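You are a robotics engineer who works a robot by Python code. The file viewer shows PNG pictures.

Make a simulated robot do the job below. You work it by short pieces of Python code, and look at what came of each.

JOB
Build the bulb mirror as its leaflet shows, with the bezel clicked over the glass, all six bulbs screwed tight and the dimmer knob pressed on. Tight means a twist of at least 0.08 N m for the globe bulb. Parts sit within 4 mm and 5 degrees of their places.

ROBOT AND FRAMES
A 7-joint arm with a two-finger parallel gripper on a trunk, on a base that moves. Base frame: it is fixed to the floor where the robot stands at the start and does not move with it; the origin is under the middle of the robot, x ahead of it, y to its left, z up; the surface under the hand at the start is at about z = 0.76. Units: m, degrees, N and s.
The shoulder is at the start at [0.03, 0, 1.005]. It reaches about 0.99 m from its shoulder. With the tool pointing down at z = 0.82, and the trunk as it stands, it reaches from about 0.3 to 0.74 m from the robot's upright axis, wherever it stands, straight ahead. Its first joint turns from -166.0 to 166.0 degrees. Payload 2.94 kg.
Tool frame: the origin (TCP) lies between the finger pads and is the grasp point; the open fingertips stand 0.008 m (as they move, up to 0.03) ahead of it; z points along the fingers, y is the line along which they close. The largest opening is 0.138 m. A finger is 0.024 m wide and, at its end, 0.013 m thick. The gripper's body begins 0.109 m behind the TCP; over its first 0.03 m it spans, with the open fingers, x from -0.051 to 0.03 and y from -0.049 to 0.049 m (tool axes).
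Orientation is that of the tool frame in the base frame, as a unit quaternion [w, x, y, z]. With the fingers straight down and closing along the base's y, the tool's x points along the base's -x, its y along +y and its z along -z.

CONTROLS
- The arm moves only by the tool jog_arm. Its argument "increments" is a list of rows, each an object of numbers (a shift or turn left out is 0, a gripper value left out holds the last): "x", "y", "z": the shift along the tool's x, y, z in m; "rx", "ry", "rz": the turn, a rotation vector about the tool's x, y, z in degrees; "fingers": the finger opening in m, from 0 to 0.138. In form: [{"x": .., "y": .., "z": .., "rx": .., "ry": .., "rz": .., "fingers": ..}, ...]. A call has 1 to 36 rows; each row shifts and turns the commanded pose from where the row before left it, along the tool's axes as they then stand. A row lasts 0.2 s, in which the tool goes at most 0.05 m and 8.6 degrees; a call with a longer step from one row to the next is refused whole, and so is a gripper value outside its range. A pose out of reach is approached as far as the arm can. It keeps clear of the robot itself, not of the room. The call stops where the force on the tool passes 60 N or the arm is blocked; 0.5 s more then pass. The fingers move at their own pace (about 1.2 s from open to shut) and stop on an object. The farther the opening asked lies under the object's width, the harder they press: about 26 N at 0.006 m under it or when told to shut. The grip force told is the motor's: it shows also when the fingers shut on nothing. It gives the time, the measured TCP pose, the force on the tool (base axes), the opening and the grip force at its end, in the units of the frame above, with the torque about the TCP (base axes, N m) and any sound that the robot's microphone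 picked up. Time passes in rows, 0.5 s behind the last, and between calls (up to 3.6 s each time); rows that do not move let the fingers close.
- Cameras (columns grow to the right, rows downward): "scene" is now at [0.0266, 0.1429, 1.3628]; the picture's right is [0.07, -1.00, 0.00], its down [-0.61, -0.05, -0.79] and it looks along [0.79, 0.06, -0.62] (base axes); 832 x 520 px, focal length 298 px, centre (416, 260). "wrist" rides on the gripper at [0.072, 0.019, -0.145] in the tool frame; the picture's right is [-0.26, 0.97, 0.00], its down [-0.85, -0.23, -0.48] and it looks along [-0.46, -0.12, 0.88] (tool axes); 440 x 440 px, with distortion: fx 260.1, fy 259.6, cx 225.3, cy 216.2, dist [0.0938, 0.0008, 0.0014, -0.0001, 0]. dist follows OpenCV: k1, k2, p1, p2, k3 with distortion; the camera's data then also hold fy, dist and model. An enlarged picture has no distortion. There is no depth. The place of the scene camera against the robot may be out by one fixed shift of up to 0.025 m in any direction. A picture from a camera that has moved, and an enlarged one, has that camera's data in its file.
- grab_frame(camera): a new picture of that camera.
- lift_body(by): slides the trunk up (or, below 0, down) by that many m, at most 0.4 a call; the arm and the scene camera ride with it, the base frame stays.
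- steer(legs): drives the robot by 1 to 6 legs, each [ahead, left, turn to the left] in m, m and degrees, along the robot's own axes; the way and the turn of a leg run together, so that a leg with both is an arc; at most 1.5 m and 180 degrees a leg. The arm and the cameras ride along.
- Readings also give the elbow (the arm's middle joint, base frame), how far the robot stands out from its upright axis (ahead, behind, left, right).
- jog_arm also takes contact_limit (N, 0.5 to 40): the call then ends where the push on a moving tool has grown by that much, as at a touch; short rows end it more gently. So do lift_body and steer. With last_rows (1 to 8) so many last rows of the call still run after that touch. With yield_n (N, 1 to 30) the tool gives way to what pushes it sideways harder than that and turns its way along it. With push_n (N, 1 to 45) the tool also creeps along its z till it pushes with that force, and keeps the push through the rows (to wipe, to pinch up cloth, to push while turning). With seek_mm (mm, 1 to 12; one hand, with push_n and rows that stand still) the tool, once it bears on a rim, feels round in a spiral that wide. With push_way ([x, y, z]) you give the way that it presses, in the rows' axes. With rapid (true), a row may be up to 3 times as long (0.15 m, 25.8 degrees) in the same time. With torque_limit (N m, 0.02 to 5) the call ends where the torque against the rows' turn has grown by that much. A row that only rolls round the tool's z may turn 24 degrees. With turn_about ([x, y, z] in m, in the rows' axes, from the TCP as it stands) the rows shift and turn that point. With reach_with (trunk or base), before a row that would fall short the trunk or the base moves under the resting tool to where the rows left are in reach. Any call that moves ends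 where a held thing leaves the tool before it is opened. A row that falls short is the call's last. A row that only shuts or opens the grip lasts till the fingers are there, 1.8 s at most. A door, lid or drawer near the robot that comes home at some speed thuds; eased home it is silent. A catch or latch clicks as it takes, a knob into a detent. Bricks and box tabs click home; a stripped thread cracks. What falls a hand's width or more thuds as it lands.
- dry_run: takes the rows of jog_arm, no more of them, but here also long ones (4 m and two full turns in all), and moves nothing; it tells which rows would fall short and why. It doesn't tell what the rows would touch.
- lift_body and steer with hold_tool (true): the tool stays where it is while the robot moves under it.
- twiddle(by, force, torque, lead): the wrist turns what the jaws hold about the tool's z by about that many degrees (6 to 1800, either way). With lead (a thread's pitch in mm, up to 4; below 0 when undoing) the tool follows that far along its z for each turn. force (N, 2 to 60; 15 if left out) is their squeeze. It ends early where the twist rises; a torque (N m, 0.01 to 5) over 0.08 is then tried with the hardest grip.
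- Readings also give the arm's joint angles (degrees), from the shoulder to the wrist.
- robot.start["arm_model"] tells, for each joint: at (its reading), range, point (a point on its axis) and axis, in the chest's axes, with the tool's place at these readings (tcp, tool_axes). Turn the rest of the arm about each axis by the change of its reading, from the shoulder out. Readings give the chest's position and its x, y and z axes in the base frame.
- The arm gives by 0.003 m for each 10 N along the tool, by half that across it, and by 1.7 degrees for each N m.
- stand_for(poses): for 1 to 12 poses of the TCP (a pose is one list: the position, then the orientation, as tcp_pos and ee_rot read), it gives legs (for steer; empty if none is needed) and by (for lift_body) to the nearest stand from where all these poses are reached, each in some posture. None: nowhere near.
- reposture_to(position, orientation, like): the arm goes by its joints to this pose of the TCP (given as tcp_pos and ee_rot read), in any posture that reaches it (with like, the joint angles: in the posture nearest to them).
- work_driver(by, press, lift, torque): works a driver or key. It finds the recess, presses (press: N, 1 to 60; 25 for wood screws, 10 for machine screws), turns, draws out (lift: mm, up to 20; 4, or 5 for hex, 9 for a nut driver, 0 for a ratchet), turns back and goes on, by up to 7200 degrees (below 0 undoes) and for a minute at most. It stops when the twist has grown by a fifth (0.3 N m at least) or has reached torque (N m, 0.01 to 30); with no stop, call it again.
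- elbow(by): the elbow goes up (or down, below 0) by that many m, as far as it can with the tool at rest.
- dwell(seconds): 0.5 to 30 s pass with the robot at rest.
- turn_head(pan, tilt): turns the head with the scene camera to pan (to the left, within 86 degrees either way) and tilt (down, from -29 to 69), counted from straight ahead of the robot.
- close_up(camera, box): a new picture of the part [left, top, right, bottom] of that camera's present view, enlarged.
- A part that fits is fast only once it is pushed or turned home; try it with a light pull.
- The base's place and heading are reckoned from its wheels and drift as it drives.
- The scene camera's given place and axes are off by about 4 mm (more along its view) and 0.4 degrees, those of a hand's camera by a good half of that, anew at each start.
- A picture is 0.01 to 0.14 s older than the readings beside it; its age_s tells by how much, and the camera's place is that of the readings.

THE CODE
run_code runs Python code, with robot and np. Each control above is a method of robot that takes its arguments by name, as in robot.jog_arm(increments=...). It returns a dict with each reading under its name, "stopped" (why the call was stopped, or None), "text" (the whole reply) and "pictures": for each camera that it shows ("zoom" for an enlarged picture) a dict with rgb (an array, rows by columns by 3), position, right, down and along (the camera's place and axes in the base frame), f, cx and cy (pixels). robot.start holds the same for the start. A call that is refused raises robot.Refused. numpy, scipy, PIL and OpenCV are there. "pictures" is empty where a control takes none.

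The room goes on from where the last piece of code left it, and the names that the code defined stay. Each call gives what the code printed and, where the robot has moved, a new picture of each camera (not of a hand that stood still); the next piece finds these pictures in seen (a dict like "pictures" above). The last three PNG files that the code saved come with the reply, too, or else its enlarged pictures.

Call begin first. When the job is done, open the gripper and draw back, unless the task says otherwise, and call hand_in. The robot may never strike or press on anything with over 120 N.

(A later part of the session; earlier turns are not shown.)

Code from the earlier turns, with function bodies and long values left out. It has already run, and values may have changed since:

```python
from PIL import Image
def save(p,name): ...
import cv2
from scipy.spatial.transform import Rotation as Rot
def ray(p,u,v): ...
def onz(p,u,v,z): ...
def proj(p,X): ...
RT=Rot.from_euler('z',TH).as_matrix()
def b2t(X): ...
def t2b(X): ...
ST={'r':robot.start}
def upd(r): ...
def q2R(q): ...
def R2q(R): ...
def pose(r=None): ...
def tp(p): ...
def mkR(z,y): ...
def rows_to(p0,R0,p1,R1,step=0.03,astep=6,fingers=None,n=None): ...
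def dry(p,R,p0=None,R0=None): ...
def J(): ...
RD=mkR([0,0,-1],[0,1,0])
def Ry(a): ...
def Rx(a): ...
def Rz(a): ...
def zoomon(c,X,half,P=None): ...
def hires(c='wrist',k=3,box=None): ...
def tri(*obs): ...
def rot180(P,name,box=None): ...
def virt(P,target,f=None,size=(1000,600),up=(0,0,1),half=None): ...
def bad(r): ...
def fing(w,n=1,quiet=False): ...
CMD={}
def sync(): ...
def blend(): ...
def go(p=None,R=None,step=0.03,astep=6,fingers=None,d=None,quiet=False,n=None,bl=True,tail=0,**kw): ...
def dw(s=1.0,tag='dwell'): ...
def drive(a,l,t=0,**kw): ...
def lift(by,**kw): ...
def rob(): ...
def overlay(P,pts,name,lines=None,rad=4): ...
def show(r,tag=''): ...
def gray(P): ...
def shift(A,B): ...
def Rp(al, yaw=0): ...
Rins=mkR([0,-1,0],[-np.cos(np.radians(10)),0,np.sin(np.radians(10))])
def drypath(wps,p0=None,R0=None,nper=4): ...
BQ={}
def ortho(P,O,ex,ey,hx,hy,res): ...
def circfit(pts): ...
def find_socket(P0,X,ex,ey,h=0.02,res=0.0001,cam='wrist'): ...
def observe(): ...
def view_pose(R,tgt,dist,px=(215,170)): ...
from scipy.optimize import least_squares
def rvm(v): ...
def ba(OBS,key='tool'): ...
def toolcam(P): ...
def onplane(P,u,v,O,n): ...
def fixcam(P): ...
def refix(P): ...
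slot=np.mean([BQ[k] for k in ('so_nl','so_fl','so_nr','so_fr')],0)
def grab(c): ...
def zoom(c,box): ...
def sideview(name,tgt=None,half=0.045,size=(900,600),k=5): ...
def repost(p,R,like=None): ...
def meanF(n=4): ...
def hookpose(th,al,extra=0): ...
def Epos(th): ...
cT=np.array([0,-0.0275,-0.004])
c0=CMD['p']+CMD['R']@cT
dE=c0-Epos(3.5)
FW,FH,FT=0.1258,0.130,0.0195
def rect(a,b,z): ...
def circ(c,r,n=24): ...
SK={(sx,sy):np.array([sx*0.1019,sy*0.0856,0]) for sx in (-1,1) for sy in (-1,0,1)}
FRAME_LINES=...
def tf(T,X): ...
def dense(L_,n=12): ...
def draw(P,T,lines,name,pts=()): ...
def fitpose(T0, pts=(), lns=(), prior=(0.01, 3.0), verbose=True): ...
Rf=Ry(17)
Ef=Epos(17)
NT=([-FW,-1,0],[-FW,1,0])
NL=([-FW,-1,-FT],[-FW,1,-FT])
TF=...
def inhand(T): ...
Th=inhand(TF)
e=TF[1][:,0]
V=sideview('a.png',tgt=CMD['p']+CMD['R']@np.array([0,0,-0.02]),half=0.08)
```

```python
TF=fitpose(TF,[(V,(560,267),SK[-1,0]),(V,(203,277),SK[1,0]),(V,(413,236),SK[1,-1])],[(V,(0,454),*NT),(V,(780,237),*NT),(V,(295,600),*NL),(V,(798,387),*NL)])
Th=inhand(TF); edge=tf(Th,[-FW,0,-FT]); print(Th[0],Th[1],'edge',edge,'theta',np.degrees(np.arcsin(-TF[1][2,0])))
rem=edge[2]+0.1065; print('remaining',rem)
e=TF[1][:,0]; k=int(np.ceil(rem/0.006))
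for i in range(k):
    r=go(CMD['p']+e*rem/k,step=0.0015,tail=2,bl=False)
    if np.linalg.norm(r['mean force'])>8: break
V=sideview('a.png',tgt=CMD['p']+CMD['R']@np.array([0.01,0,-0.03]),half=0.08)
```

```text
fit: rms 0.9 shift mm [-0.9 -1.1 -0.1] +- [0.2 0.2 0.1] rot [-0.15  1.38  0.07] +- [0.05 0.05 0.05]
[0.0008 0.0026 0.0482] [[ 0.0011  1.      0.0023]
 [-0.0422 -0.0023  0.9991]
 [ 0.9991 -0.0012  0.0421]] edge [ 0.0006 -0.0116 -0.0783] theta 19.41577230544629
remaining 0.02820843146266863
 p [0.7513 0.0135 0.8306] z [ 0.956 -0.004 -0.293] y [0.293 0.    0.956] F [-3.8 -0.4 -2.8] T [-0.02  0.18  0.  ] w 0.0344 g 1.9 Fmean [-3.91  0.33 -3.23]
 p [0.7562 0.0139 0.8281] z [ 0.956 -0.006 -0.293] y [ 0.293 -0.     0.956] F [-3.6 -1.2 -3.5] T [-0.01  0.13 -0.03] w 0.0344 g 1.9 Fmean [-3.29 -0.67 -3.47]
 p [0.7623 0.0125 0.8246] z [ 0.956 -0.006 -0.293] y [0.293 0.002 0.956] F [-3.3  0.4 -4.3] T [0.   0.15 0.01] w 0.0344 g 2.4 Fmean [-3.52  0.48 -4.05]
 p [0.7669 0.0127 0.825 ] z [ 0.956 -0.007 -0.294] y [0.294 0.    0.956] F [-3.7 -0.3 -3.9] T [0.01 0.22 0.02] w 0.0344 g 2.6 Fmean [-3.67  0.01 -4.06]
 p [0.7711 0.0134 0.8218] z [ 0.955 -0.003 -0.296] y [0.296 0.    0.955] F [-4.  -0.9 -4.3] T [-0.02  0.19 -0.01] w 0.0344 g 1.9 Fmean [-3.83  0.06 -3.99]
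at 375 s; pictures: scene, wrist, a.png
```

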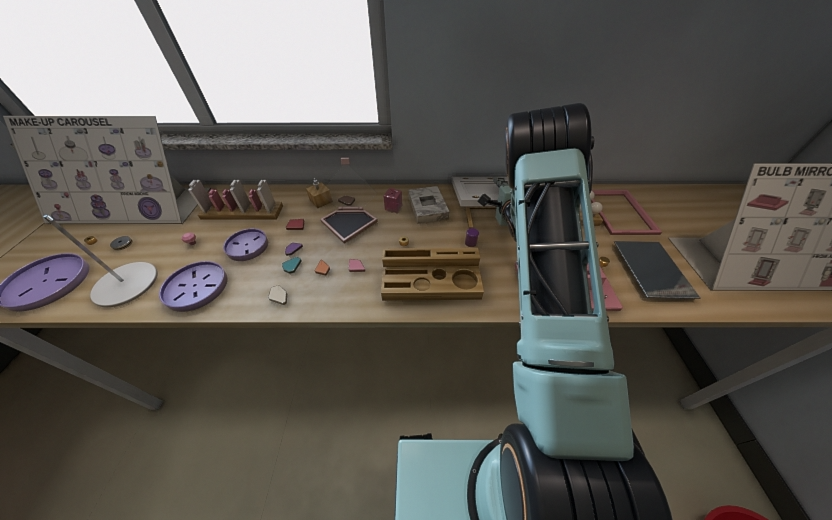

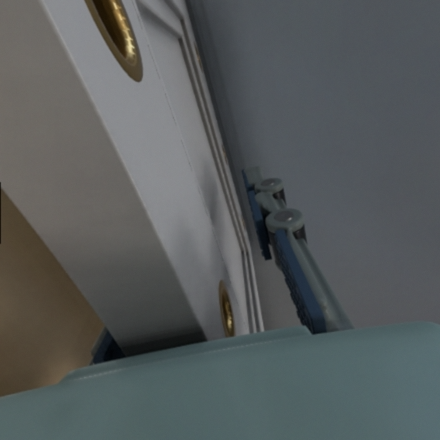

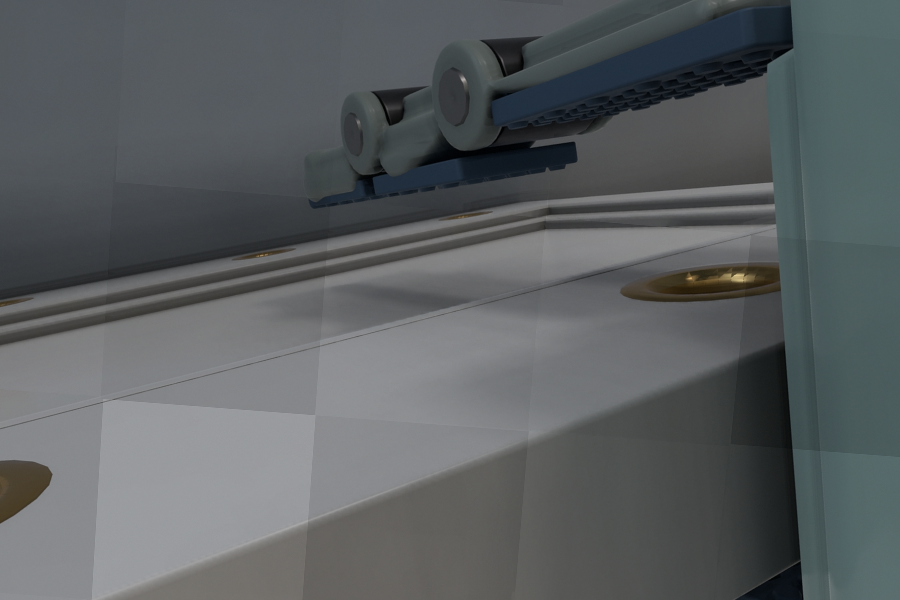

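```python
Vt=dict(V); p,R=V.get('tool',(CMD['p'],CMD['R']))
print('mid pad rear',R.T@(onplane(V,452,184,p+R@[0,0.0172,0],R[:,1])-p),R.T@(onplane(V,577,163,p+R@[0,0.0172,0],R[:,1])-p))
tipT=np.array([0,-0.017,0.029]); c=CMD['p']+CMD['R']@tipT; R=Rp(19.0)
go(c-R@tipT-R[:,2]*0.0005,R,astep=0.6,tail=3,bl=False)
for w,dy in ((0.027,0.0036),(0.021,0.003),(0.016,0.0025),(0.011,0.0012),(0.005,0)):
    r=go(CMD['p']-CMD['R'][:,1]*dy,fingers=w,n=2,tail=4,bl=False)
V=sideview('a.png',tgt=CMD['p']+CMD['R']@np.array([0.01,0,-0.03]),half=0.06)
```

```text
mid pad rear [-0.0516  0.0172  0.0717] [-0.1055  0.0172  0.0731]
 p [0.7716 0.0131 0.8232] z [ 0.945 -0.005 -0.326] y [ 0.326 -0.     0.945] F [-3.3 -0.1 -3.9] T [0.01 0.17 0.03] w 0.0349 g 2.6 Fmean [-3.11 -0.03 -4.61]
 p [0.7717 0.0118 0.8182] z [ 0.944 -0.005 -0.33 ] y [ 0.33  -0.002  0.944] F [-4.   0.1 -3.7] T [-0.    0.18  0.02] w 0.0275 g 2.1 Fmean [-3.25  0.58 -4.66]
 p [0.7706 0.0127 0.8162] z [ 0.945 -0.005 -0.326] y [ 0.326 -0.     0.945] F [-1.7  0.3 -5.1] T [0.   0.14 0.  ] w 0.0217 g 2.9 Fmean [-1.56  0.53 -5.05]
 p [0.7706 0.0133 0.8141] z [ 0.944 -0.002 -0.33 ] y [ 0.33  -0.001  0.944] F [ 0.3  0.  -4.7] T [0.08 0.08 0.01] w 0.0166 g 2.4 Fmean [-0.11 -0.18 -4.7 ]
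 p [0.7705 0.0119 0.8145] z [ 0.946 -0.006 -0.324] y [ 0.324 -0.003  0.946] F [-0.9  0.1  0.2] T [0.08 0.13 0.02] w 0.0121 g 3.6 Fmean [-0.67 -0.03 -0.08]
 p [0.7706 0.0119 0.815 ] z [ 0.945 -0.005 -0.327] y [ 0.327 -0.003  0.945] F [-1.8 -0.1  0. ] T [0.04 0.07 0.04] w 0.0121 g 24.3 Fmean [-1.36 -0.05  0.13]
at 384 s; pictures: scene, wrist, a.png
```

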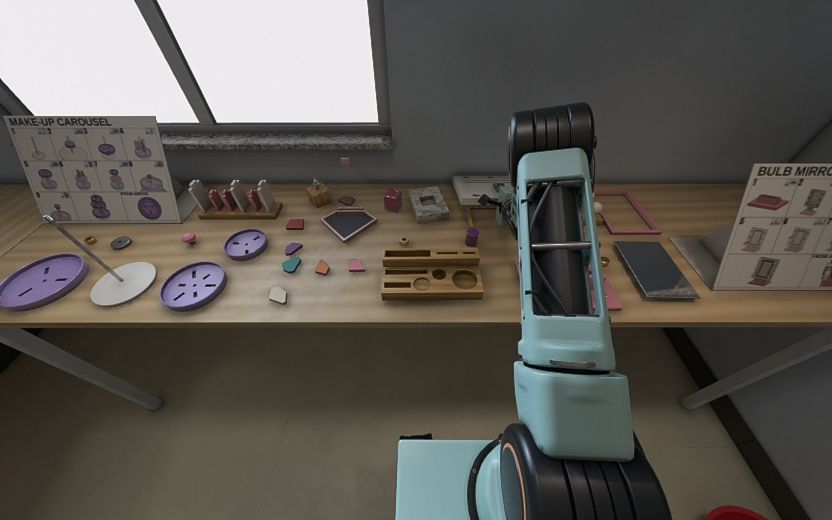

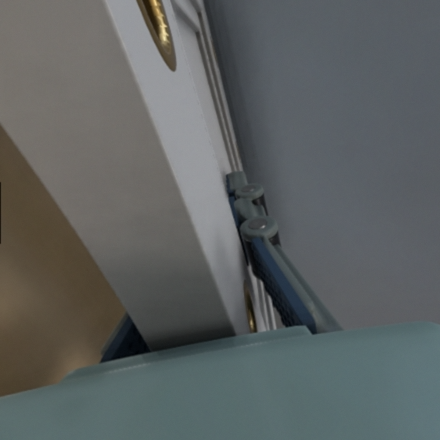

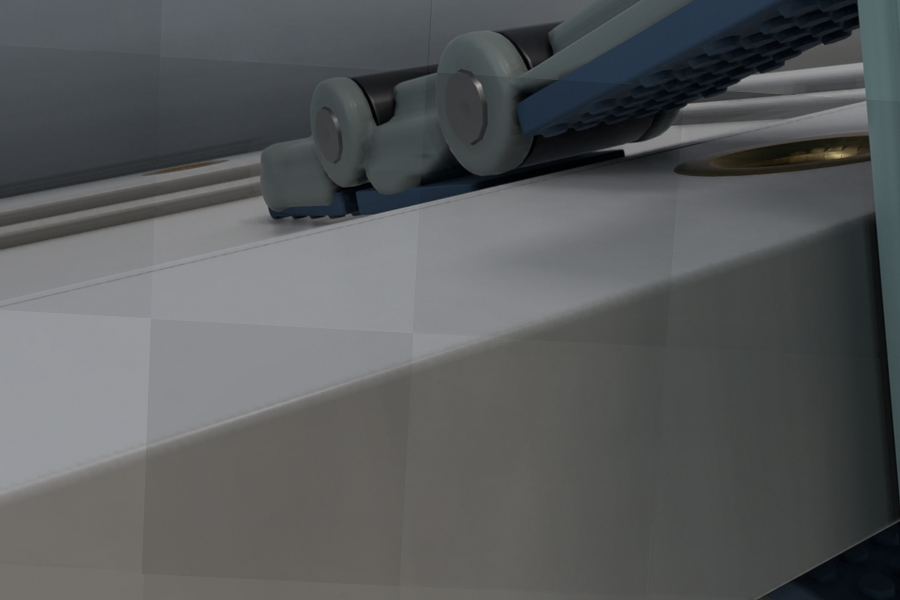

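```python
bxs=[[120,0,220,100],[180,130,280,230]]
A0=[zoom('wrist',b) for b in bxs]
go(d=[-0.004,0,0.008],step=0.002,tail=3,bl=False)
go(d=[-0.02,0,0.03],step=0.005,tail=3,bl=False)
dw(3); sync()
A1=[zoom('wrist',b) for b in bxs]; print([shift(a,b) for a,b in zip(A0,A1)])
Image.fromarray(np.hstack([A0[0]['rgb'],A1[0]['rgb']]).astype(np.uint8)).save('a.png')
PATH=[([0.68,0.03,1.05],Rp(15)),([0.62,0.0,1.07],Rp(5,-30)@Rot.from_euler('z',0).as_matrix()),([0.48,-0.085,1.06],Rins),([0.46,-0.085,0.945],Rins),([0.46,0.08,0.945],Rins)]
print(drypath(PATH,nper=6)); J()
```

```text
p [0.7666 0.0139 0.8222] z [ 0.945 -0.005 -0.327] y [ 0.327 -0.003  0.945] F [ 0.3 -0.5 -4.9] T [0.05 0.08 0.01] w 0.0121 g 24.5 Fmean [ 0.01  0.01 -4.74]
 p [0.7458 0.0126 0.8535] z [ 0.946 -0.009 -0.325] y [0.325 0.005 0.946] F [-0.2  0.7 -5.8] T [0.05 0.08 0.01] w 0.0121 g 24.3 Fmean [ 0.05  0.13 -5.04]
dwell p [0.7458 0.0126 0.8535] z [ 0.946 -0.009 -0.325] y [0.325 0.005 0.946] F [-0.3  0.3 -4.9] T [ 0.02  0.1  -0.02] w 0.0121 g 24.5 Fmean [-0.12 -0.04 -4.89]
[array([ 1.1151, -0.1131]), array([0.1275, 0.0186])]
every row is in reach
joints [1.2, 52.1, -15.8, 100.4, -19.5, -46.6, 111.9] robot [-0.0991, 0.0861, 37.4] trunk [-0.249, 0.204] elbow [0.307  0.1112 1.2276]
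at 391 s; pictures: scene, wrist, a.png
```

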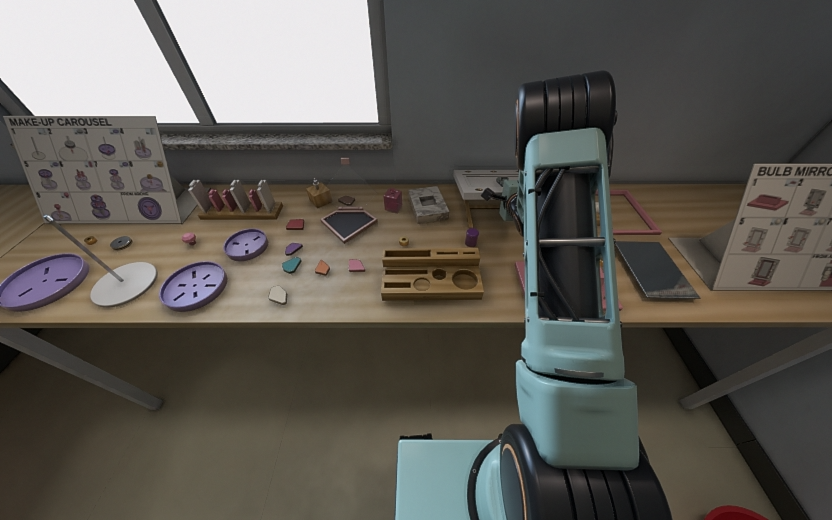

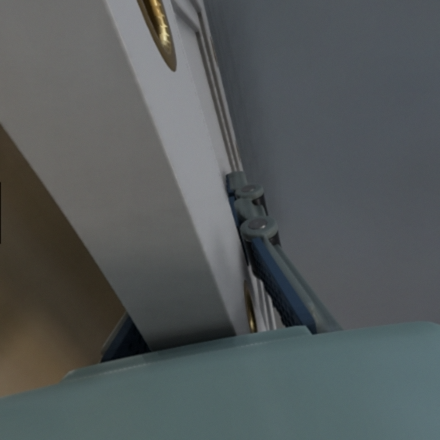

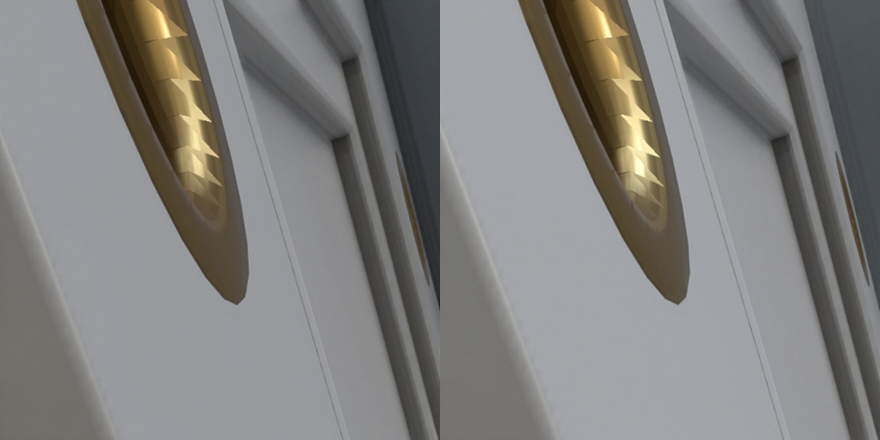

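```python
go([0.68,0.03,1.05],Rp(15),step=0.015,astep=3)
go([0.50,-0.085,1.07],Rins,step=0.015,astep=3.5)
go([0.475,-0.087,1.03],Rins,step=0.01,tail=3); J()
A1=[zoom('wrist',b) for b in bxs]; print([shift(a,b) for a,b in zip(A0,A1)])
upd(robot.turn_head(pan=-35,tilt=42))
HW=hires(k=3); save(HW,'a.png')
Z=zoomon('scene',[0.46,-0.10,0.97],0.2); save(Z,'b.png')
```

```text
p [0.6785 0.0284 1.0495] z [ 0.966  0.005 -0.257] y [ 0.257 -0.001  0.966] F [ 0.7  0.4 -5.6] T [ 0.08  0.08 -0.01] w 0.0121 g 24.4
 p [ 0.5001 -0.084   1.0684] z [ 0.003 -1.    -0.   ] y [-0.984 -0.003  0.176] F [-0.1  0.7 -5.6] T [ 0.11 -0.02  0.  ] w 0.0121 g 24.3
 p [ 0.475  -0.0873  1.0302] z [ 0.003 -1.    -0.   ] y [-0.984 -0.003  0.176] F [-0.2  0.8 -5.2] T [ 0.15 -0.02 -0.03] w 0.0121 g 24.3 Fmean [-0.09  0.13 -5.21]
joints [-10.1, 37.2, -4.3, 107.6, 96.8, -91.7, 134.5] robot [-0.0991, 0.0861, 37.4] trunk [-0.249, 0.204] elbow [0.2454 0.1715 1.2946]
[array([ 5.896 , -1.9468]), array([-0.0662, -0.0131])]
at 406 s; pictures: scene, wrist, a.png, b.png
```

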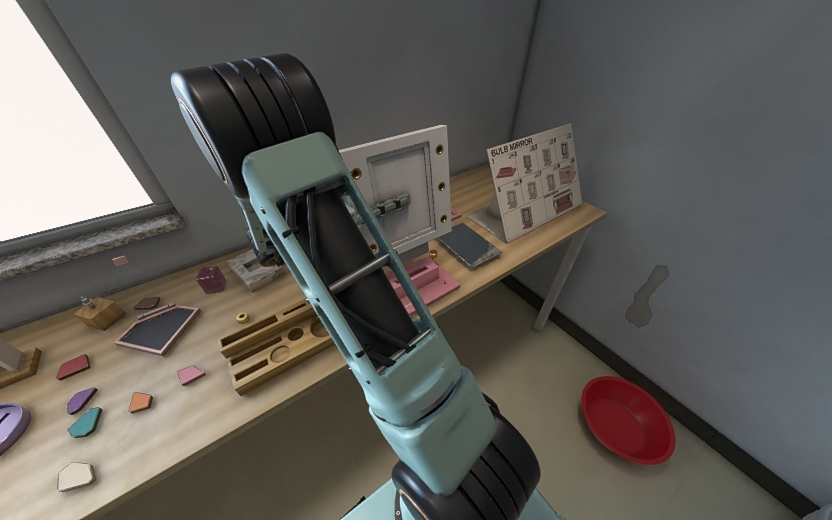

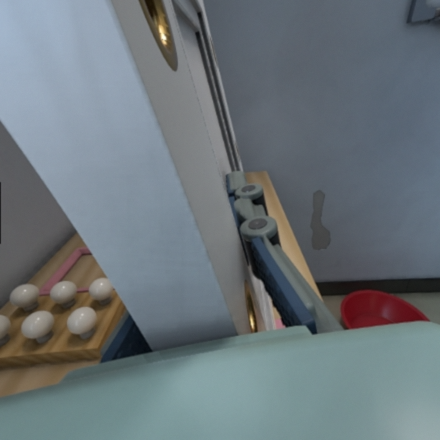

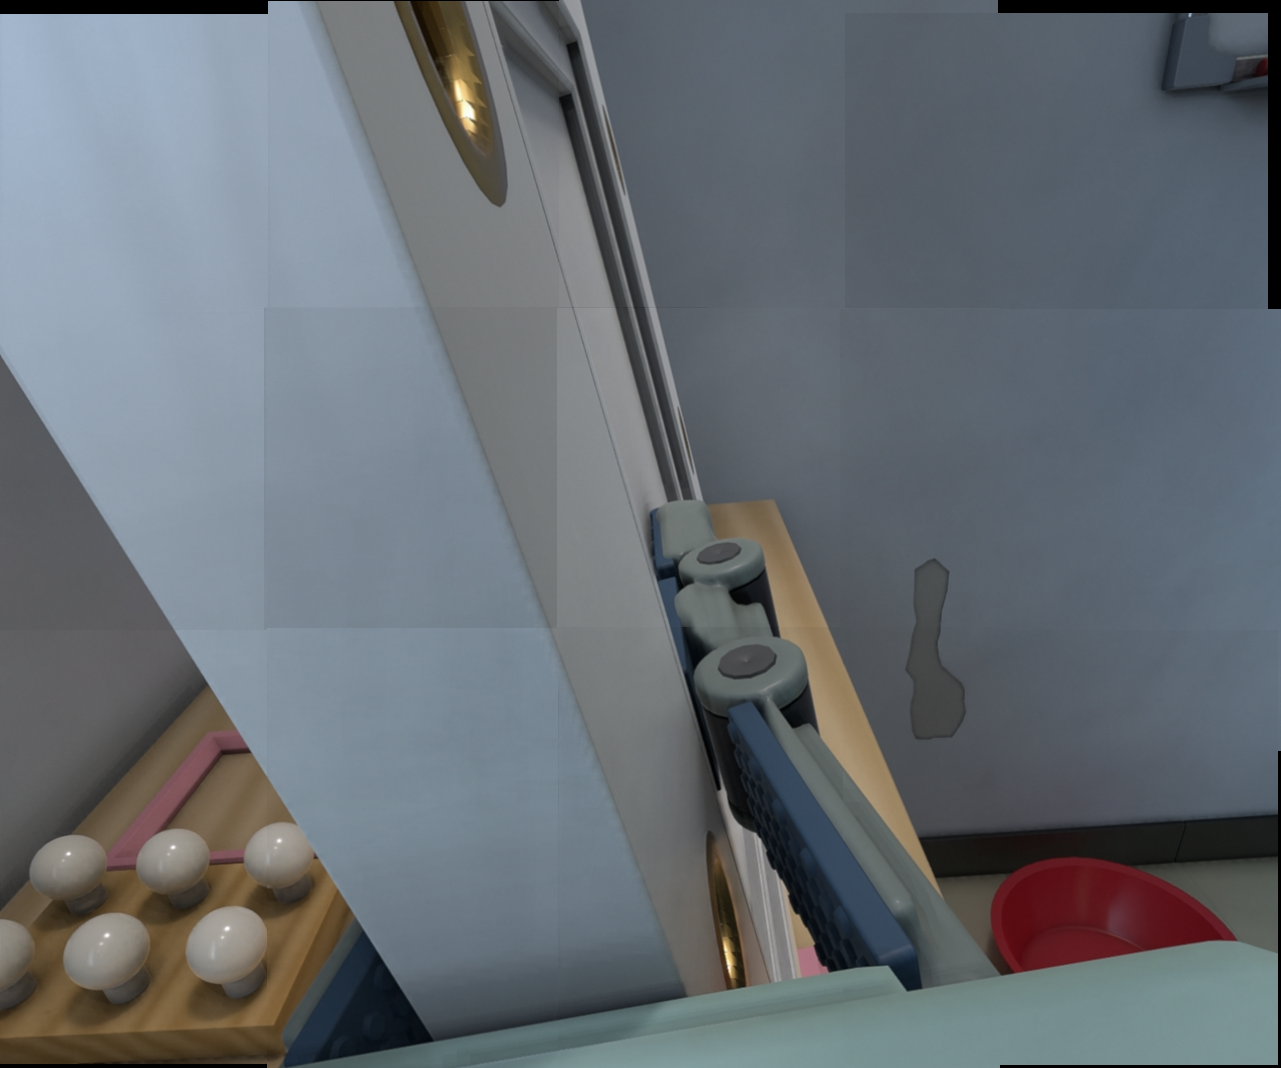

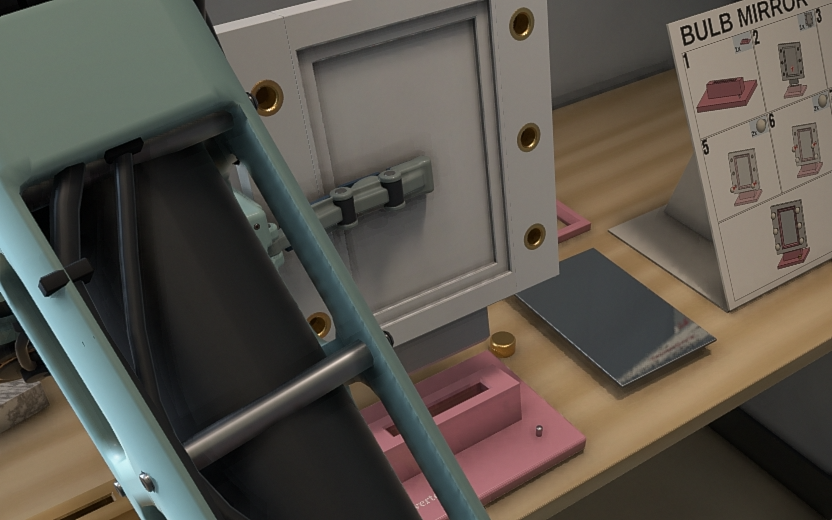

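```python
Th=(np.array([0.0,0.0125,0.019]),np.array([[0,1,0],[0,0,1],[1,0,0.]]))
def fromhand(Th,pr=None):
    p,R=pr or (CMD['p'],CMD['R']); return (p+R@Th[0],R@Th[1])
FTP=([FW,-1,0],[FW,1,0])
HWt=toolcam(HW)
Th=fitpose(Th,[(HWt,(614,148),SK[1,1]),(HWt,(686,440),SK[1,0]),(HWt,(570,93),[0.0643,0.0973,-0.0032]),(HWt,(579,43),[0.0752,0.1082,0])],
  [(HWt,(317,0),*NT),(HWt,(686,995),*NT),(HWt,(0,354),*NL),(HWt,(433,1040),*NL),(HWt,(581,0),*FTP),(HWt,(703,500),*FTP)])
print(Th)
im=draw(HWt,Th,FRAME_LINES,None); Image.fromarray(im[:1050,250:850]).save('a.png')
TF=fromhand(Th)
# scene camera: fit its own offset from the frame, then see whether the slot falls where expected
Zs=Z
Tsc=fitpose(TF,[(Zs,(522,24),SK[1,1]),(Zs,(528,136),SK[1,0]),(Zs,(535,236),SK[1,-1]),(Zs,(266,97),SK[-1,1]),(Zs,(559,274),[FW,-FH,0])],prior=(0.03,0.4))
Zc=dict(Zs); Zc['position']=Zs['position']-(Tsc[0]-TF[0])
draw(Zc,TF,FRAME_LINES,'b.png',pts=list(BQ.values()))
```

```text
fit: rms 4.29 shift mm [ 1.3  1.6 -1.5] +- [0.2 0.1 0.1] rot [-0.8   0.17 -0.02] +- [0.02 0.12 0.06]
(array([0.0013, 0.0141, 0.0175]), array([[ 0.003 ,  1.    ,  0.0004],
       [ 0.014 , -0.0004,  0.9999],
       [ 0.9999, -0.003 , -0.014 ]]))
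fit: rms 0.74 shift mm [10.8 -7.3 -0.6] +- [1.7 1.1 1. ] rot [-0.11  0.15 -0.15] +- [0.12 0.24 0.31]
at 406 s; pictures: a.png, b.png
```

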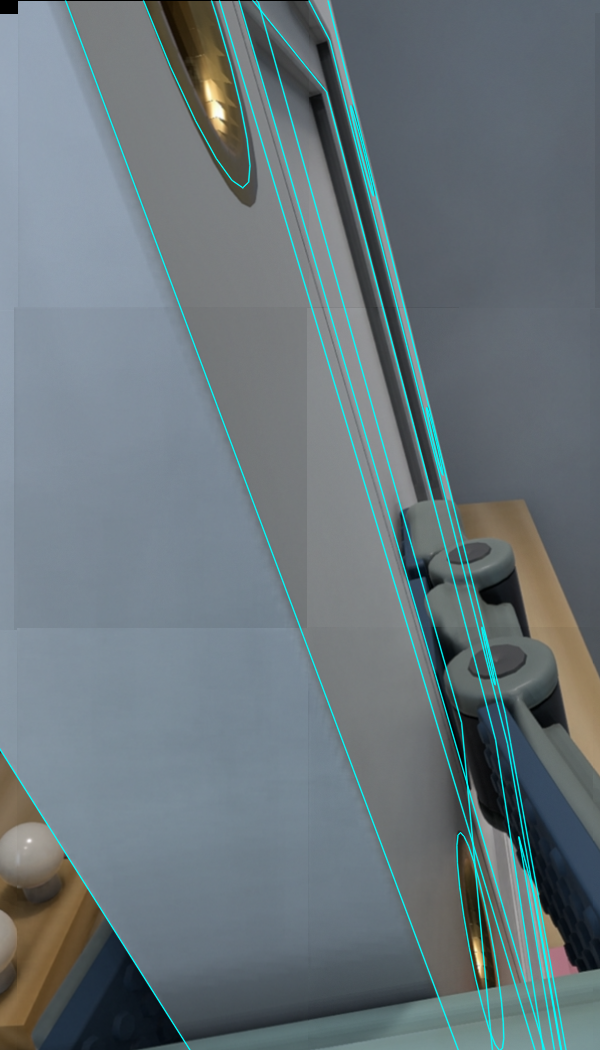

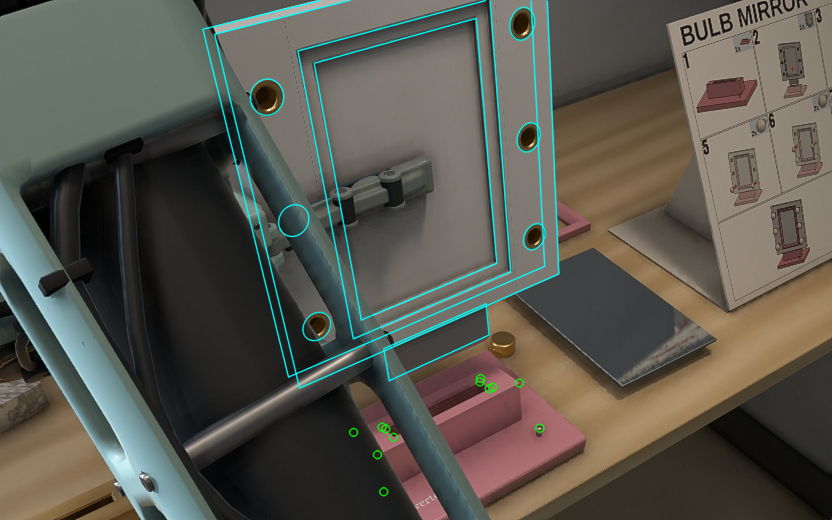

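```python
for ft in (0.018,0.0185,0.019,0.0195):
    NL_=([-FW,-1,-ft],[-FW,1,-ft])
    ang=np.radians(-85); 
    T_=fitpose(Th,[(HWt,(614,148),SK[1,1]),(HWt,(686,440),SK[1,0]),(HWt,(570,93),[0.0643,0.0973,-0.0032]),(HWt,(579,43),[0.0752,0.1082,0])],
     [(HWt,(317,0),*NT),(HWt,(686,995),*NT),(HWt,(0,354),*NL_),(HWt,(433,1040),*NL_),(HWt,(581,0),*FTP),(HWt,(703,500),*FTP)])
    print(ft,T_[0],'back at tips',tf(T_,[0.008,0,-ft]),'tongue',tf(T_,[0,-0.166,-ft/2]), proj(HWt,tf(T_,np.array(circ(SK[-1,1],0.0113,72))))[:,1].max())
```

```text
fit: rms 4.9 shift mm [-0.6  0.3 -2.4] +- [0.2 0.1 0.1] rot [0.18 0.27 0.08] +- [0.02 0.12 0.05]
0.018 [0.0006 0.0144 0.015 ] back at tips [ 0.0007 -0.0035  0.0232] tongue [-0.1654  0.0052  0.0164] 202.36222024038187
fit: rms 4.66 shift mm [-0.4  0.2 -1.6] +- [0.2 0.1 0.1] rot [0.12 0.18 0.05] +- [0.02 0.12 0.05]
0.0185 [0.0008 0.0143 0.0158] back at tips [ 0.0009 -0.0041  0.0241] tongue [-0.1652  0.005   0.017 ] 197.00766868839844
fit: rms 4.45 shift mm [-0.2  0.1 -0.8] +- [0.2 0.1 0.1] rot [0.06 0.09 0.03] +- [0.02 0.12 0.05]
0.019 [0.001  0.0142 0.0167] back at tips [ 0.0011 -0.0047  0.0249] tongue [-0.1649  0.0047  0.0175] 191.95149872921849
fit: rms 4.29 shift mm [ 0.  0. -0.] +- [0.2 0.1 0.1] rot [-0. -0. -0.] +- [0.02 0.12 0.06]
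0.0195 [0.0013 0.0141 0.0175] back at tips [ 0.0013 -0.0053  0.0257] tongue [-0.1648  0.0044  0.0181] 187.1796228456265
at 406 s; pictures: none, as the robot has not moved
```

```python
Rnom=np.array([[0,1,0],[0,0,1],[1,0,0.]])
Rh=Rnom@rvm(0.6*Rot.from_matrix(Rnom.T@Th[1]).as_rotvec())
tg=np.array([-0.165,0.0038,0.0182])
def Rmirror(yaw,lean=10):
    l=np.radians(lean); return Rz(yaw)@np.stack([[0,-1,0],[np.sin(l),0,np.cos(l)],[-np.cos(l),0,np.sin(l)]],1)
RM=Rmirror(0.35); Rt=RM@Rh.T; upv=RM[:,1]
def tool_for(h): return slot+upv*h-Rt@tg
go(tool_for(0.03),Rt,step=0.01,astep=2,tail=2)
go(tool_for(0.008),Rt,step=0.005,tail=3)
Z=zoomon('scene',slot+np.array([0.011,-0.03,0.0]),0.055); save(Z,'a.png')
```

```text
p [ 0.4745 -0.0865  1.0046] z [ 0.008 -1.    -0.004] y [-0.984 -0.008  0.176] F [ 0.4  0.3 -4.7] T [ 0.08 -0.05  0.01] w 0.0121 g 24.1 Fmean [-0.1   0.07 -5.2 ]
 p [ 0.4726 -0.0869  0.9836] z [ 0.013 -1.    -0.007] y [-0.985 -0.014  0.174] F [ 0.5 -0.5 -5.1] T [ 0.09 -0.   -0.02] w 0.0121 g 24.3 Fmean [-0.18  0.28 -5.27]
at 409 s; pictures: scene, wrist, a.png
```

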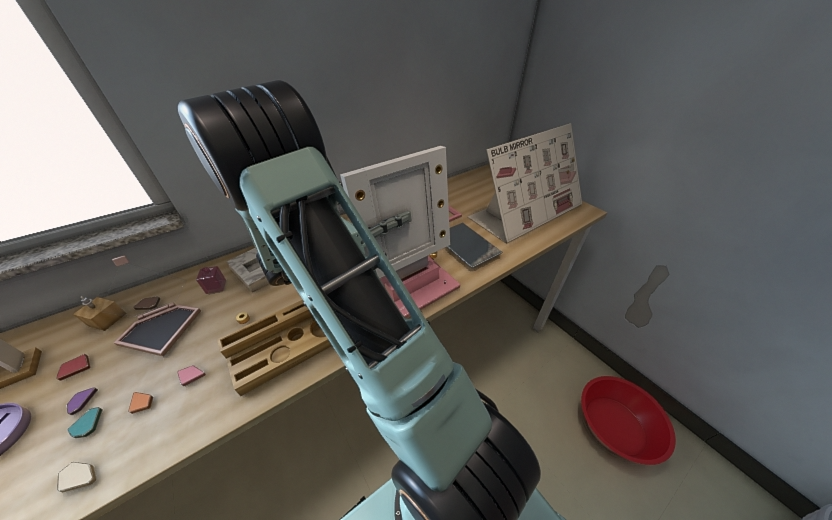

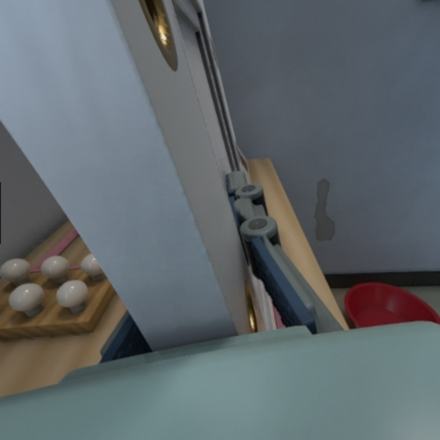

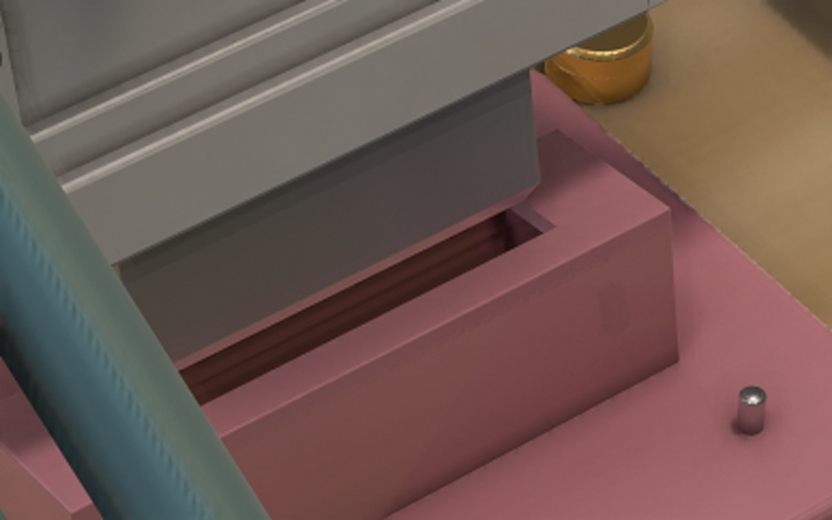

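```python
def mF(r): return np.array(r['mean force'])@RT
def mT(r): return np.array(r['ft_torque'])@RT
def snd(r): return [l for l in r['text'].split('\n') if any(k in l.lower() for k in ('sound','click','thud','heard','crack'))]
W0F=np.array([0,0,-5.05])
for i in range(14):
    r=go(CMD['p']-upv*0.002,step=0.001,tail=3,bl=False,quiet=True)
    F=mF(r)-W0F; h=(CMD['p']+CMD['R']@tg-slot)@upv
    print(round(h*1000,1),(F@RM).round(1),mT(r).round(2),snd(r))
    if np.linalg.norm(F)>5: break
Z=zoomon('scene',slot+np.array([0.011,-0.03,0.0]),0.055); save(Z,'a.png')
```

```text
5.8 [-0.2  0.  -0.1] [ 0.1  -0.02 -0.01] []
3.8 [-0.  -0.1  0.2] [ 0.07 -0.01 -0.01] []
1.8 [-0.2  0.1  0.1] [ 0.06 -0.03  0.02] []
-0.2 [-0.3 -0.   0.5] [ 0.09 -0.07 -0.03] []
-2.2 [0.3 0.1 0. ] [ 0.12 -0.04 -0.01] []
-4.2 [-0.2  0.  -0.2] [ 0.07 -0.01 -0.05] []
-6.2 [-0.2  0.1  0.8] [0.12 0.11 0.03] []
-8.2 [-0.7  0.3  0.5] [0.15 0.08 0.02] []
-10.2 [-0.1 -0.   0.6] [0.14 0.1  0.02] []
-12.2 [-0.  -0.1  0.6] [0.08 0.06 0.  ] []
-14.2 [-1.   0.1  0.1] [0.17 0.04 0.  ] []
-16.2 [-0.3  0.   0.1] [0.12 0.04 0.01] []
-18.2 [ 0.2 -0.4  0. ] [0.12 0.04 0.03] []
-20.2 [-0.1  0.1  0.3] [0.05 0.02 0.02] []
at 424 s; pictures: scene, wrist, a.png
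```

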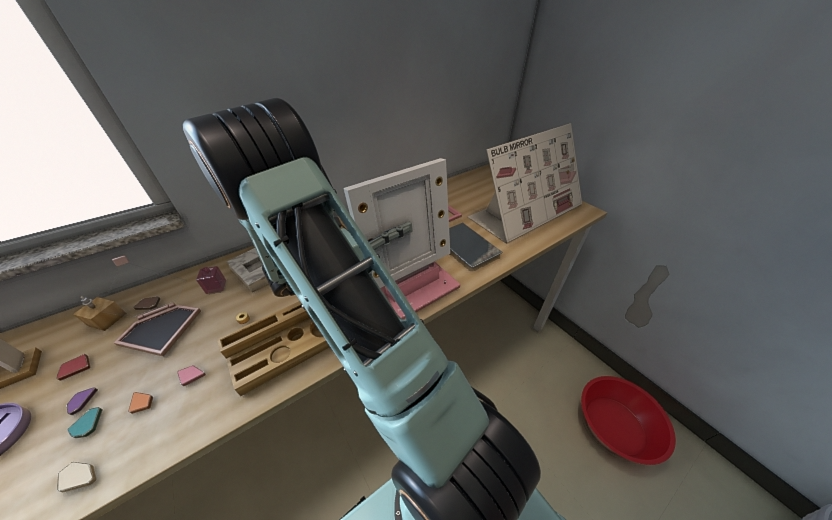

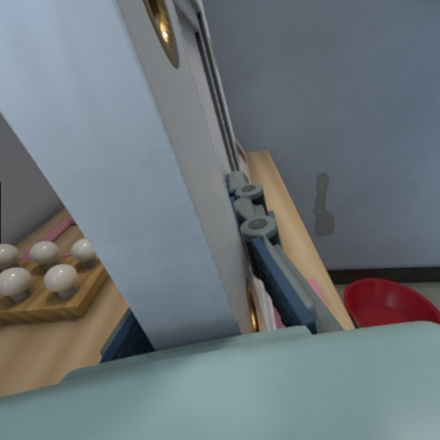

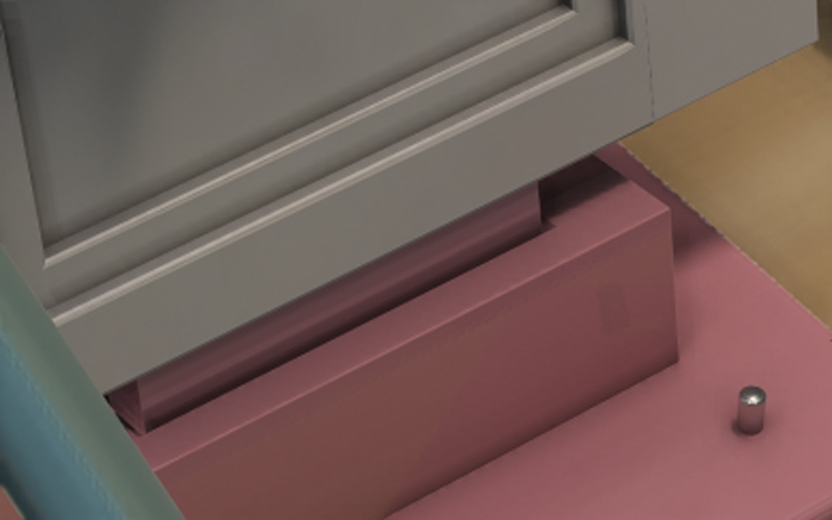

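```python
for i in range(16):
    r=go(CMD['p']-upv*0.0015,step=0.00075,tail=3,bl=False,quiet=True)
    F=mF(r)-W0F; h=(CMD['p']+CMD['R']@tg-slot)@upv; hm=(pose()[0]+pose()[1]@tg-slot)@upv
    print(round(h*1000,1),round(hm*1000,1),(F@RM).round(1),mT(r).round(2),snd(r))
    if np.linalg.norm(F)>16: break
Z=zoomon('scene',slot+np.array([0.011,-0.03,0.0]),0.055); save(Z,'a.png')
```

```text
-21.7 -21.5 [ 0.1 -0.   0.9] [0.15 0.13 0.02] []
-23.2 -23.2 [-0.5  0.1  0.3] [0.16 0.09 0.01] []
-24.7 -24.1 [-0.3  0.2  0.1] [ 0.15 -0.04  0.  ] []
-26.2 -26.2 [ 0.1  0.1 -0.1] [ 0.06 -0.02 -0.01] []
-27.7 -27.3 [-0.3 -0.   0.8] [ 0.09  0.04 -0.01] []
-29.2 -28.4 [0.7 1.  1.8] [0.02 0.14 0.03] []
-30.7 -30.3 [ 0.1 -0.   0.5] [0.1  0.06 0.04] []
-32.2 -30.7 [-0.4  2.4  1.4] [0.08 0.07 0.02] []
-33.7 -32.0 [-0.1  4.1  1.9] [ 0.03  0.04 -0.03] []
-35.2 -33.5 [-0.1  4.3  1.2] [ 0.    0.07 -0.01] []
-36.7 -34.0 [-0.2  4.7  1.8] [0.01 0.02 0.  ] []
-38.2 -34.0 [-0.2  9.7  2.2] [ 0.06  0.06 -0.01] []
-39.7 -34.0 [ 0.2 10.1  1.6] [0.04 0.06 0.02] []
-41.2 -34.1 [-1.8 14.5  1.4] [ 0.04  0.06 -0.04] []
-42.7 -34.7 [-0.8 16.4  0.9] [-0.01 -0.02 -0.01] []
at 440 s; pictures: scene, wrist, a.png
```

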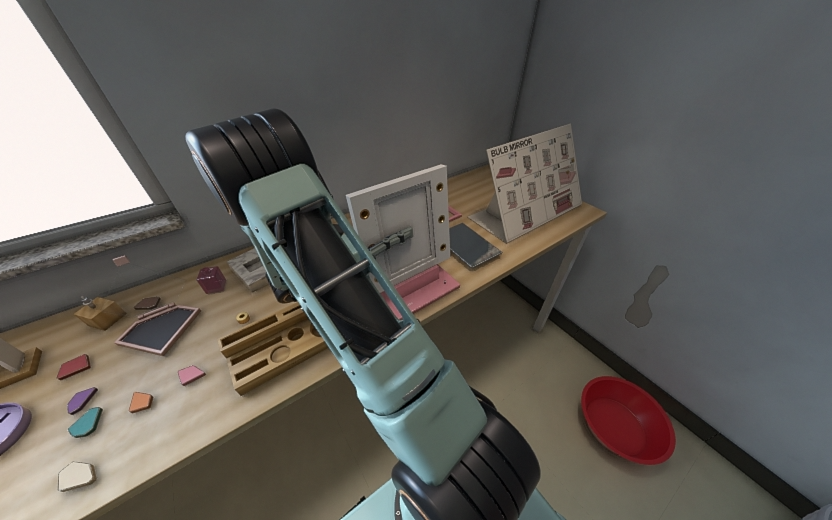

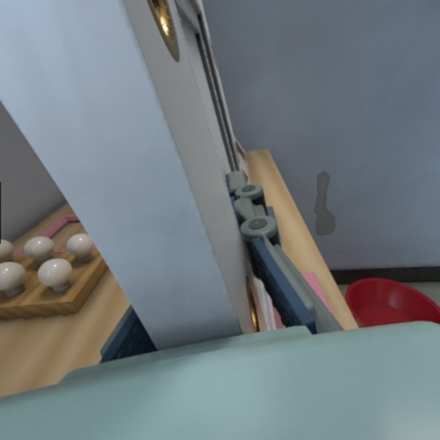

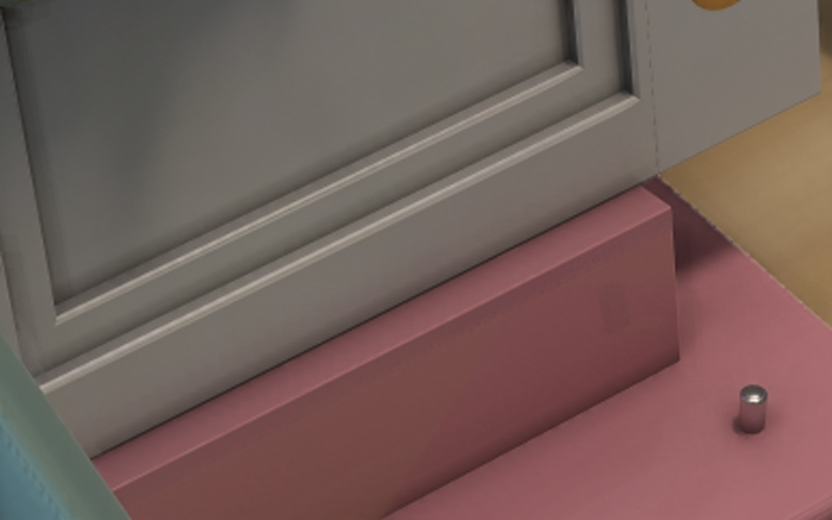

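```python
Zs0=Z
for i in range(12):
    r=go(CMD['p']+upv*0.001,step=0.0005,tail=3,bl=False,quiet=True)
    F=mF(r)-W0F; h=(CMD['p']+CMD['R']@tg-slot)@upv; hm=(pose()[0]+pose()[1]@tg-slot)@upv
    Z=zoomon('scene',slot+np.array([0.011,-0.03,0.0]),0.055)
    a_=dict(rgb=Zs0['rgb'][0:200,450:832]); b_=dict(rgb=Z['rgb'][0:200,450:832])
    print(round(h*1000,1),round(hm*1000,1),(F@RM).round(1),mT(r).round(2),snd(r),shift(a_,b_).round(1))
    if F@upv<-5 or shift(a_,b_)[1]<-4: break
save(Z,'a.png')
```

```text
-41.7 -34.7 [-0.5 13.8  0.8] [-0.08  0.03  0.03] [] [-0.1 -0.3]
-40.7 -34.6 [-0.2 13.6  1.2] [-0.11  0.04  0.02] [] [-0.1 -0.3]
-39.7 -34.7 [-1.6 11.4  0.6] [-0.13 -0.   -0.05] [] [-1.2  0.6]
-38.7 -34.6 [0.  7.1 1. ] [-0.22  0.01  0.05] [] [-1.8  0.3]
-37.7 -34.6 [-0.2  7.3  1.2] [-0.22  0.02  0.  ] [] [-1.8 -0.4]
-36.7 -33.9 [0.2 1.7 0.6] [-0.19  0.    0.06] [] [-1.4  0. ]
-35.7 -33.8 [ 1.3 -0.4  1.6] [-0.13  0.01 -0.04] [] [-0.9 -0.1]
-34.7 -33.2 [ 0.7 -3.   1.5] [ 0.06 -0.02 -0.02] [] [-1.2 -0.4]
-33.7 -31.8 [0.1 0.2 0.1] [ 0.1  -0.04  0.  ] [] [-3.5 -6.5]
at 450 s; pictures: scene, wrist, a.png
```

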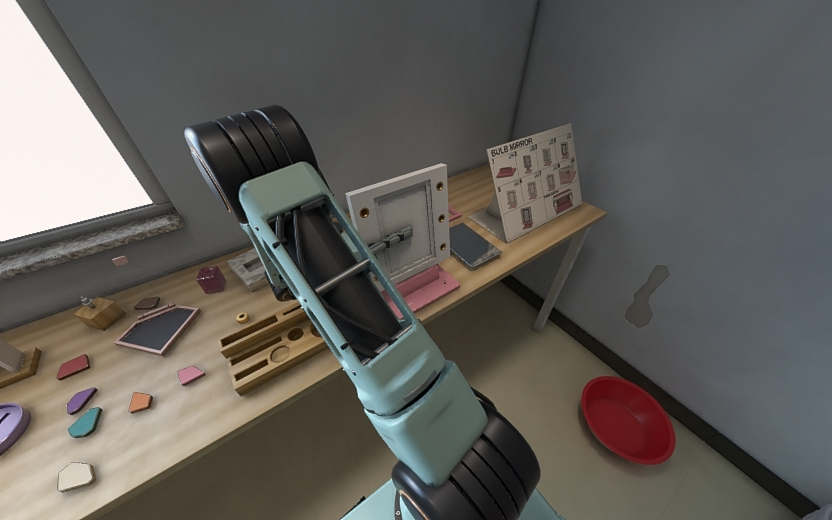

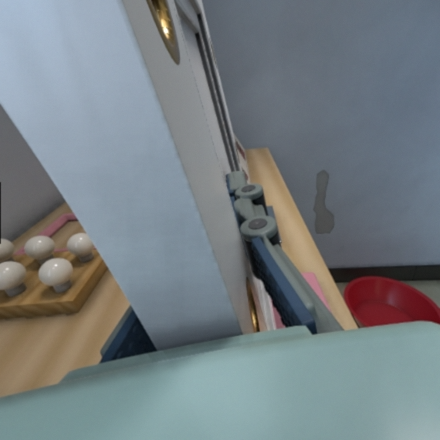

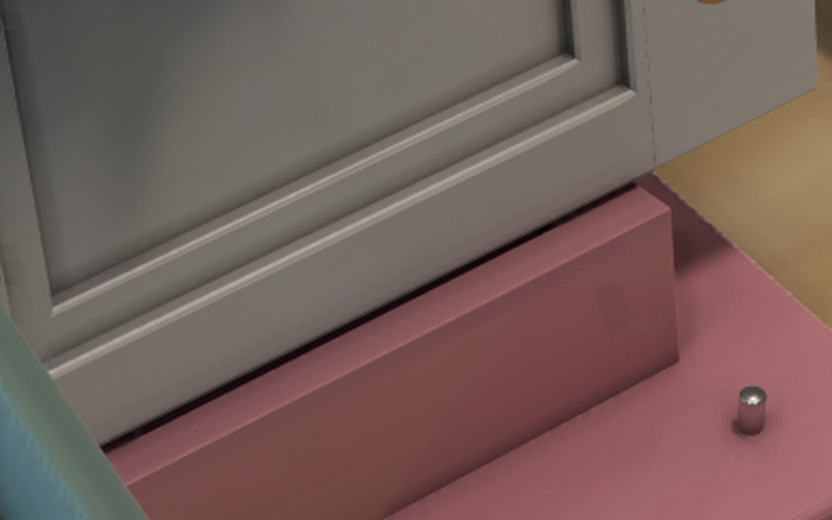

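```python
for i in range(10):
    r=go(CMD['p']-upv*0.001,step=0.0005,tail=3,bl=False,quiet=True)
    F=mF(r)-W0F
    print((F@RM).round(1),snd(r),end=' ')
    if F@upv>15: break
for i in range(10):
    r=go(CMD['p']+upv*0.001,step=0.0005,tail=3,bl=False,quiet=True)
    F=mF(r)-W0F
    if F@upv<7: break
show(r)
fing(0.02,n=3); fing(0.045,n=3)
Z=zoomon('scene',slot+np.array([0.011,-0.03,0.0]),0.055); save(Z,'a.png')
```

```text
[-0.2  0.5 -0.3] [] [-0.2  1.   0.5] [] [-0.7  3.5  1.4] [] [-0.8  6.8  1.8] [] [-1.5  8.2  0.6] [] [-0.4 12.7  1.4] [] [-0.5 15.5  0.6] []  p [ 0.4646 -0.0853  0.942 ] z [ 0.016 -1.     0.001] y [-0.985 -0.015  0.175] F [-2.3  0.9 -1. ] T [-0.16  0.04 -0.01] w 0.0121 g 24.5 Fmean [-2.06  1.59 -0.18]
 p [ 0.4645 -0.0852  0.942 ] z [ 0.015 -1.     0.001] y [-0.985 -0.014  0.173] F [-0.9  0.2 -0.7] T [0.02 0.01 0.03] w 0.0195 g 0.1 Fmean [-0.29 -0.11 -0.67]
 p [ 0.4644 -0.0853  0.942 ] z [ 0.015 -1.     0.001] y [-0.985 -0.014  0.173] F [ 1.  -0.2 -0.3] T [ 0.02  0.01 -0.03] w 0.0449 g 0.0 Fmean [ 0.01  0.01 -0.13]
at 465 s; pictures: scene, wrist, a.png
```

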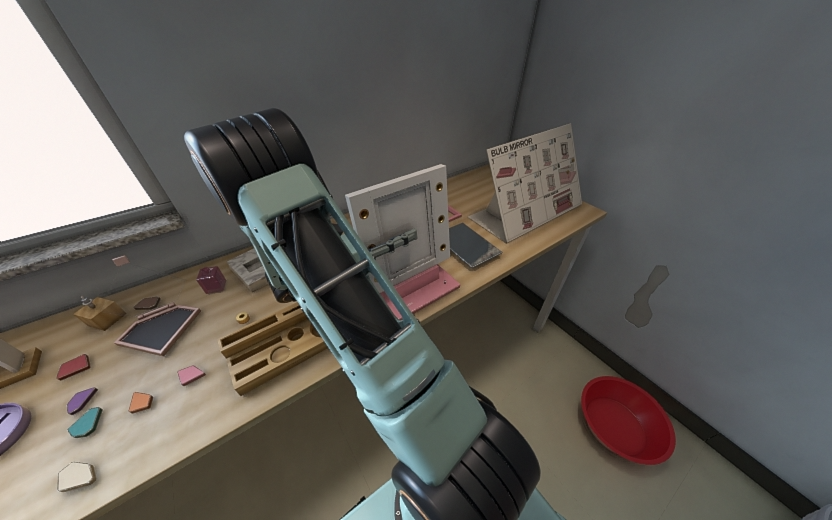

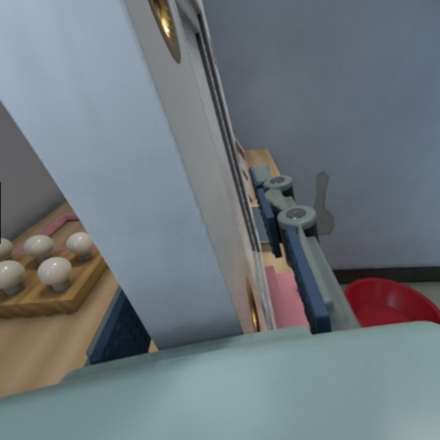

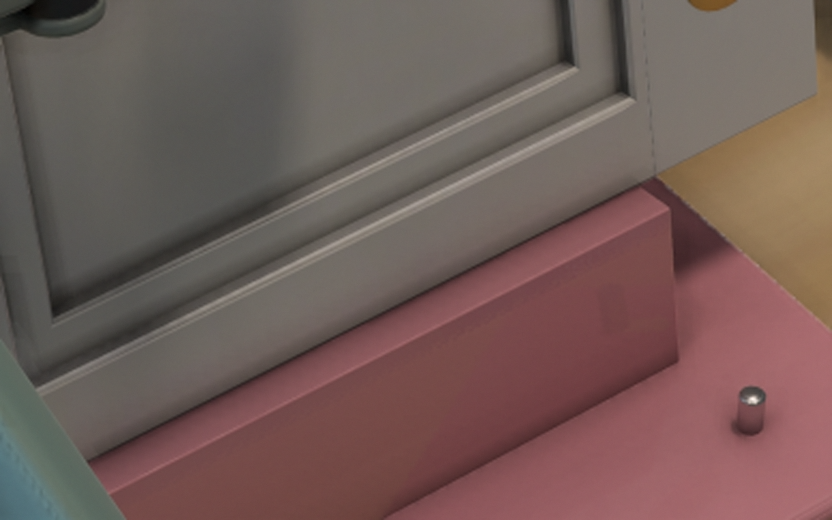

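```python
sync()
go(CMD['p']-CMD['R'][:,2]*0.18,step=0.012)
go([0.44,0.16,1.02],Rz(-30)@RD@np.eye(3),quiet=True) if 'every' in dry([0.44,0.16,1.02],Rz(-30)@RD) else print(dry([0.44,0.16,1.02],Rz(-30)@RD))
J()
```

```text
p [0.4618 0.0939 0.9409] z [ 0.018 -1.    -0.006] y [-0.985 -0.019  0.169] F [ 0.1 -0.5 -0.2] T [ 0.    0.02 -0.01] w 0.0449 g 0.0
would fall short: row 7, 8, 9, 10, 11, 12 (row 7: joint 5, 7 at its end (1 is at the shoulder); short by 0.003 m and 3.0 degrees; another posture of the arm reaches the last pose; with reach_with the robot looks for a place from which the rows are in reach)
joints [-29.3, 51.5, -2.5, 97.7, 114.3, -101.5, 141.5] robot [-0.0991, 0.0861, 37.4] trunk [-0.249, 0.205] elbow [0.2688 0.2789 1.2236]
at 469 s; pictures: scene, wrist
```

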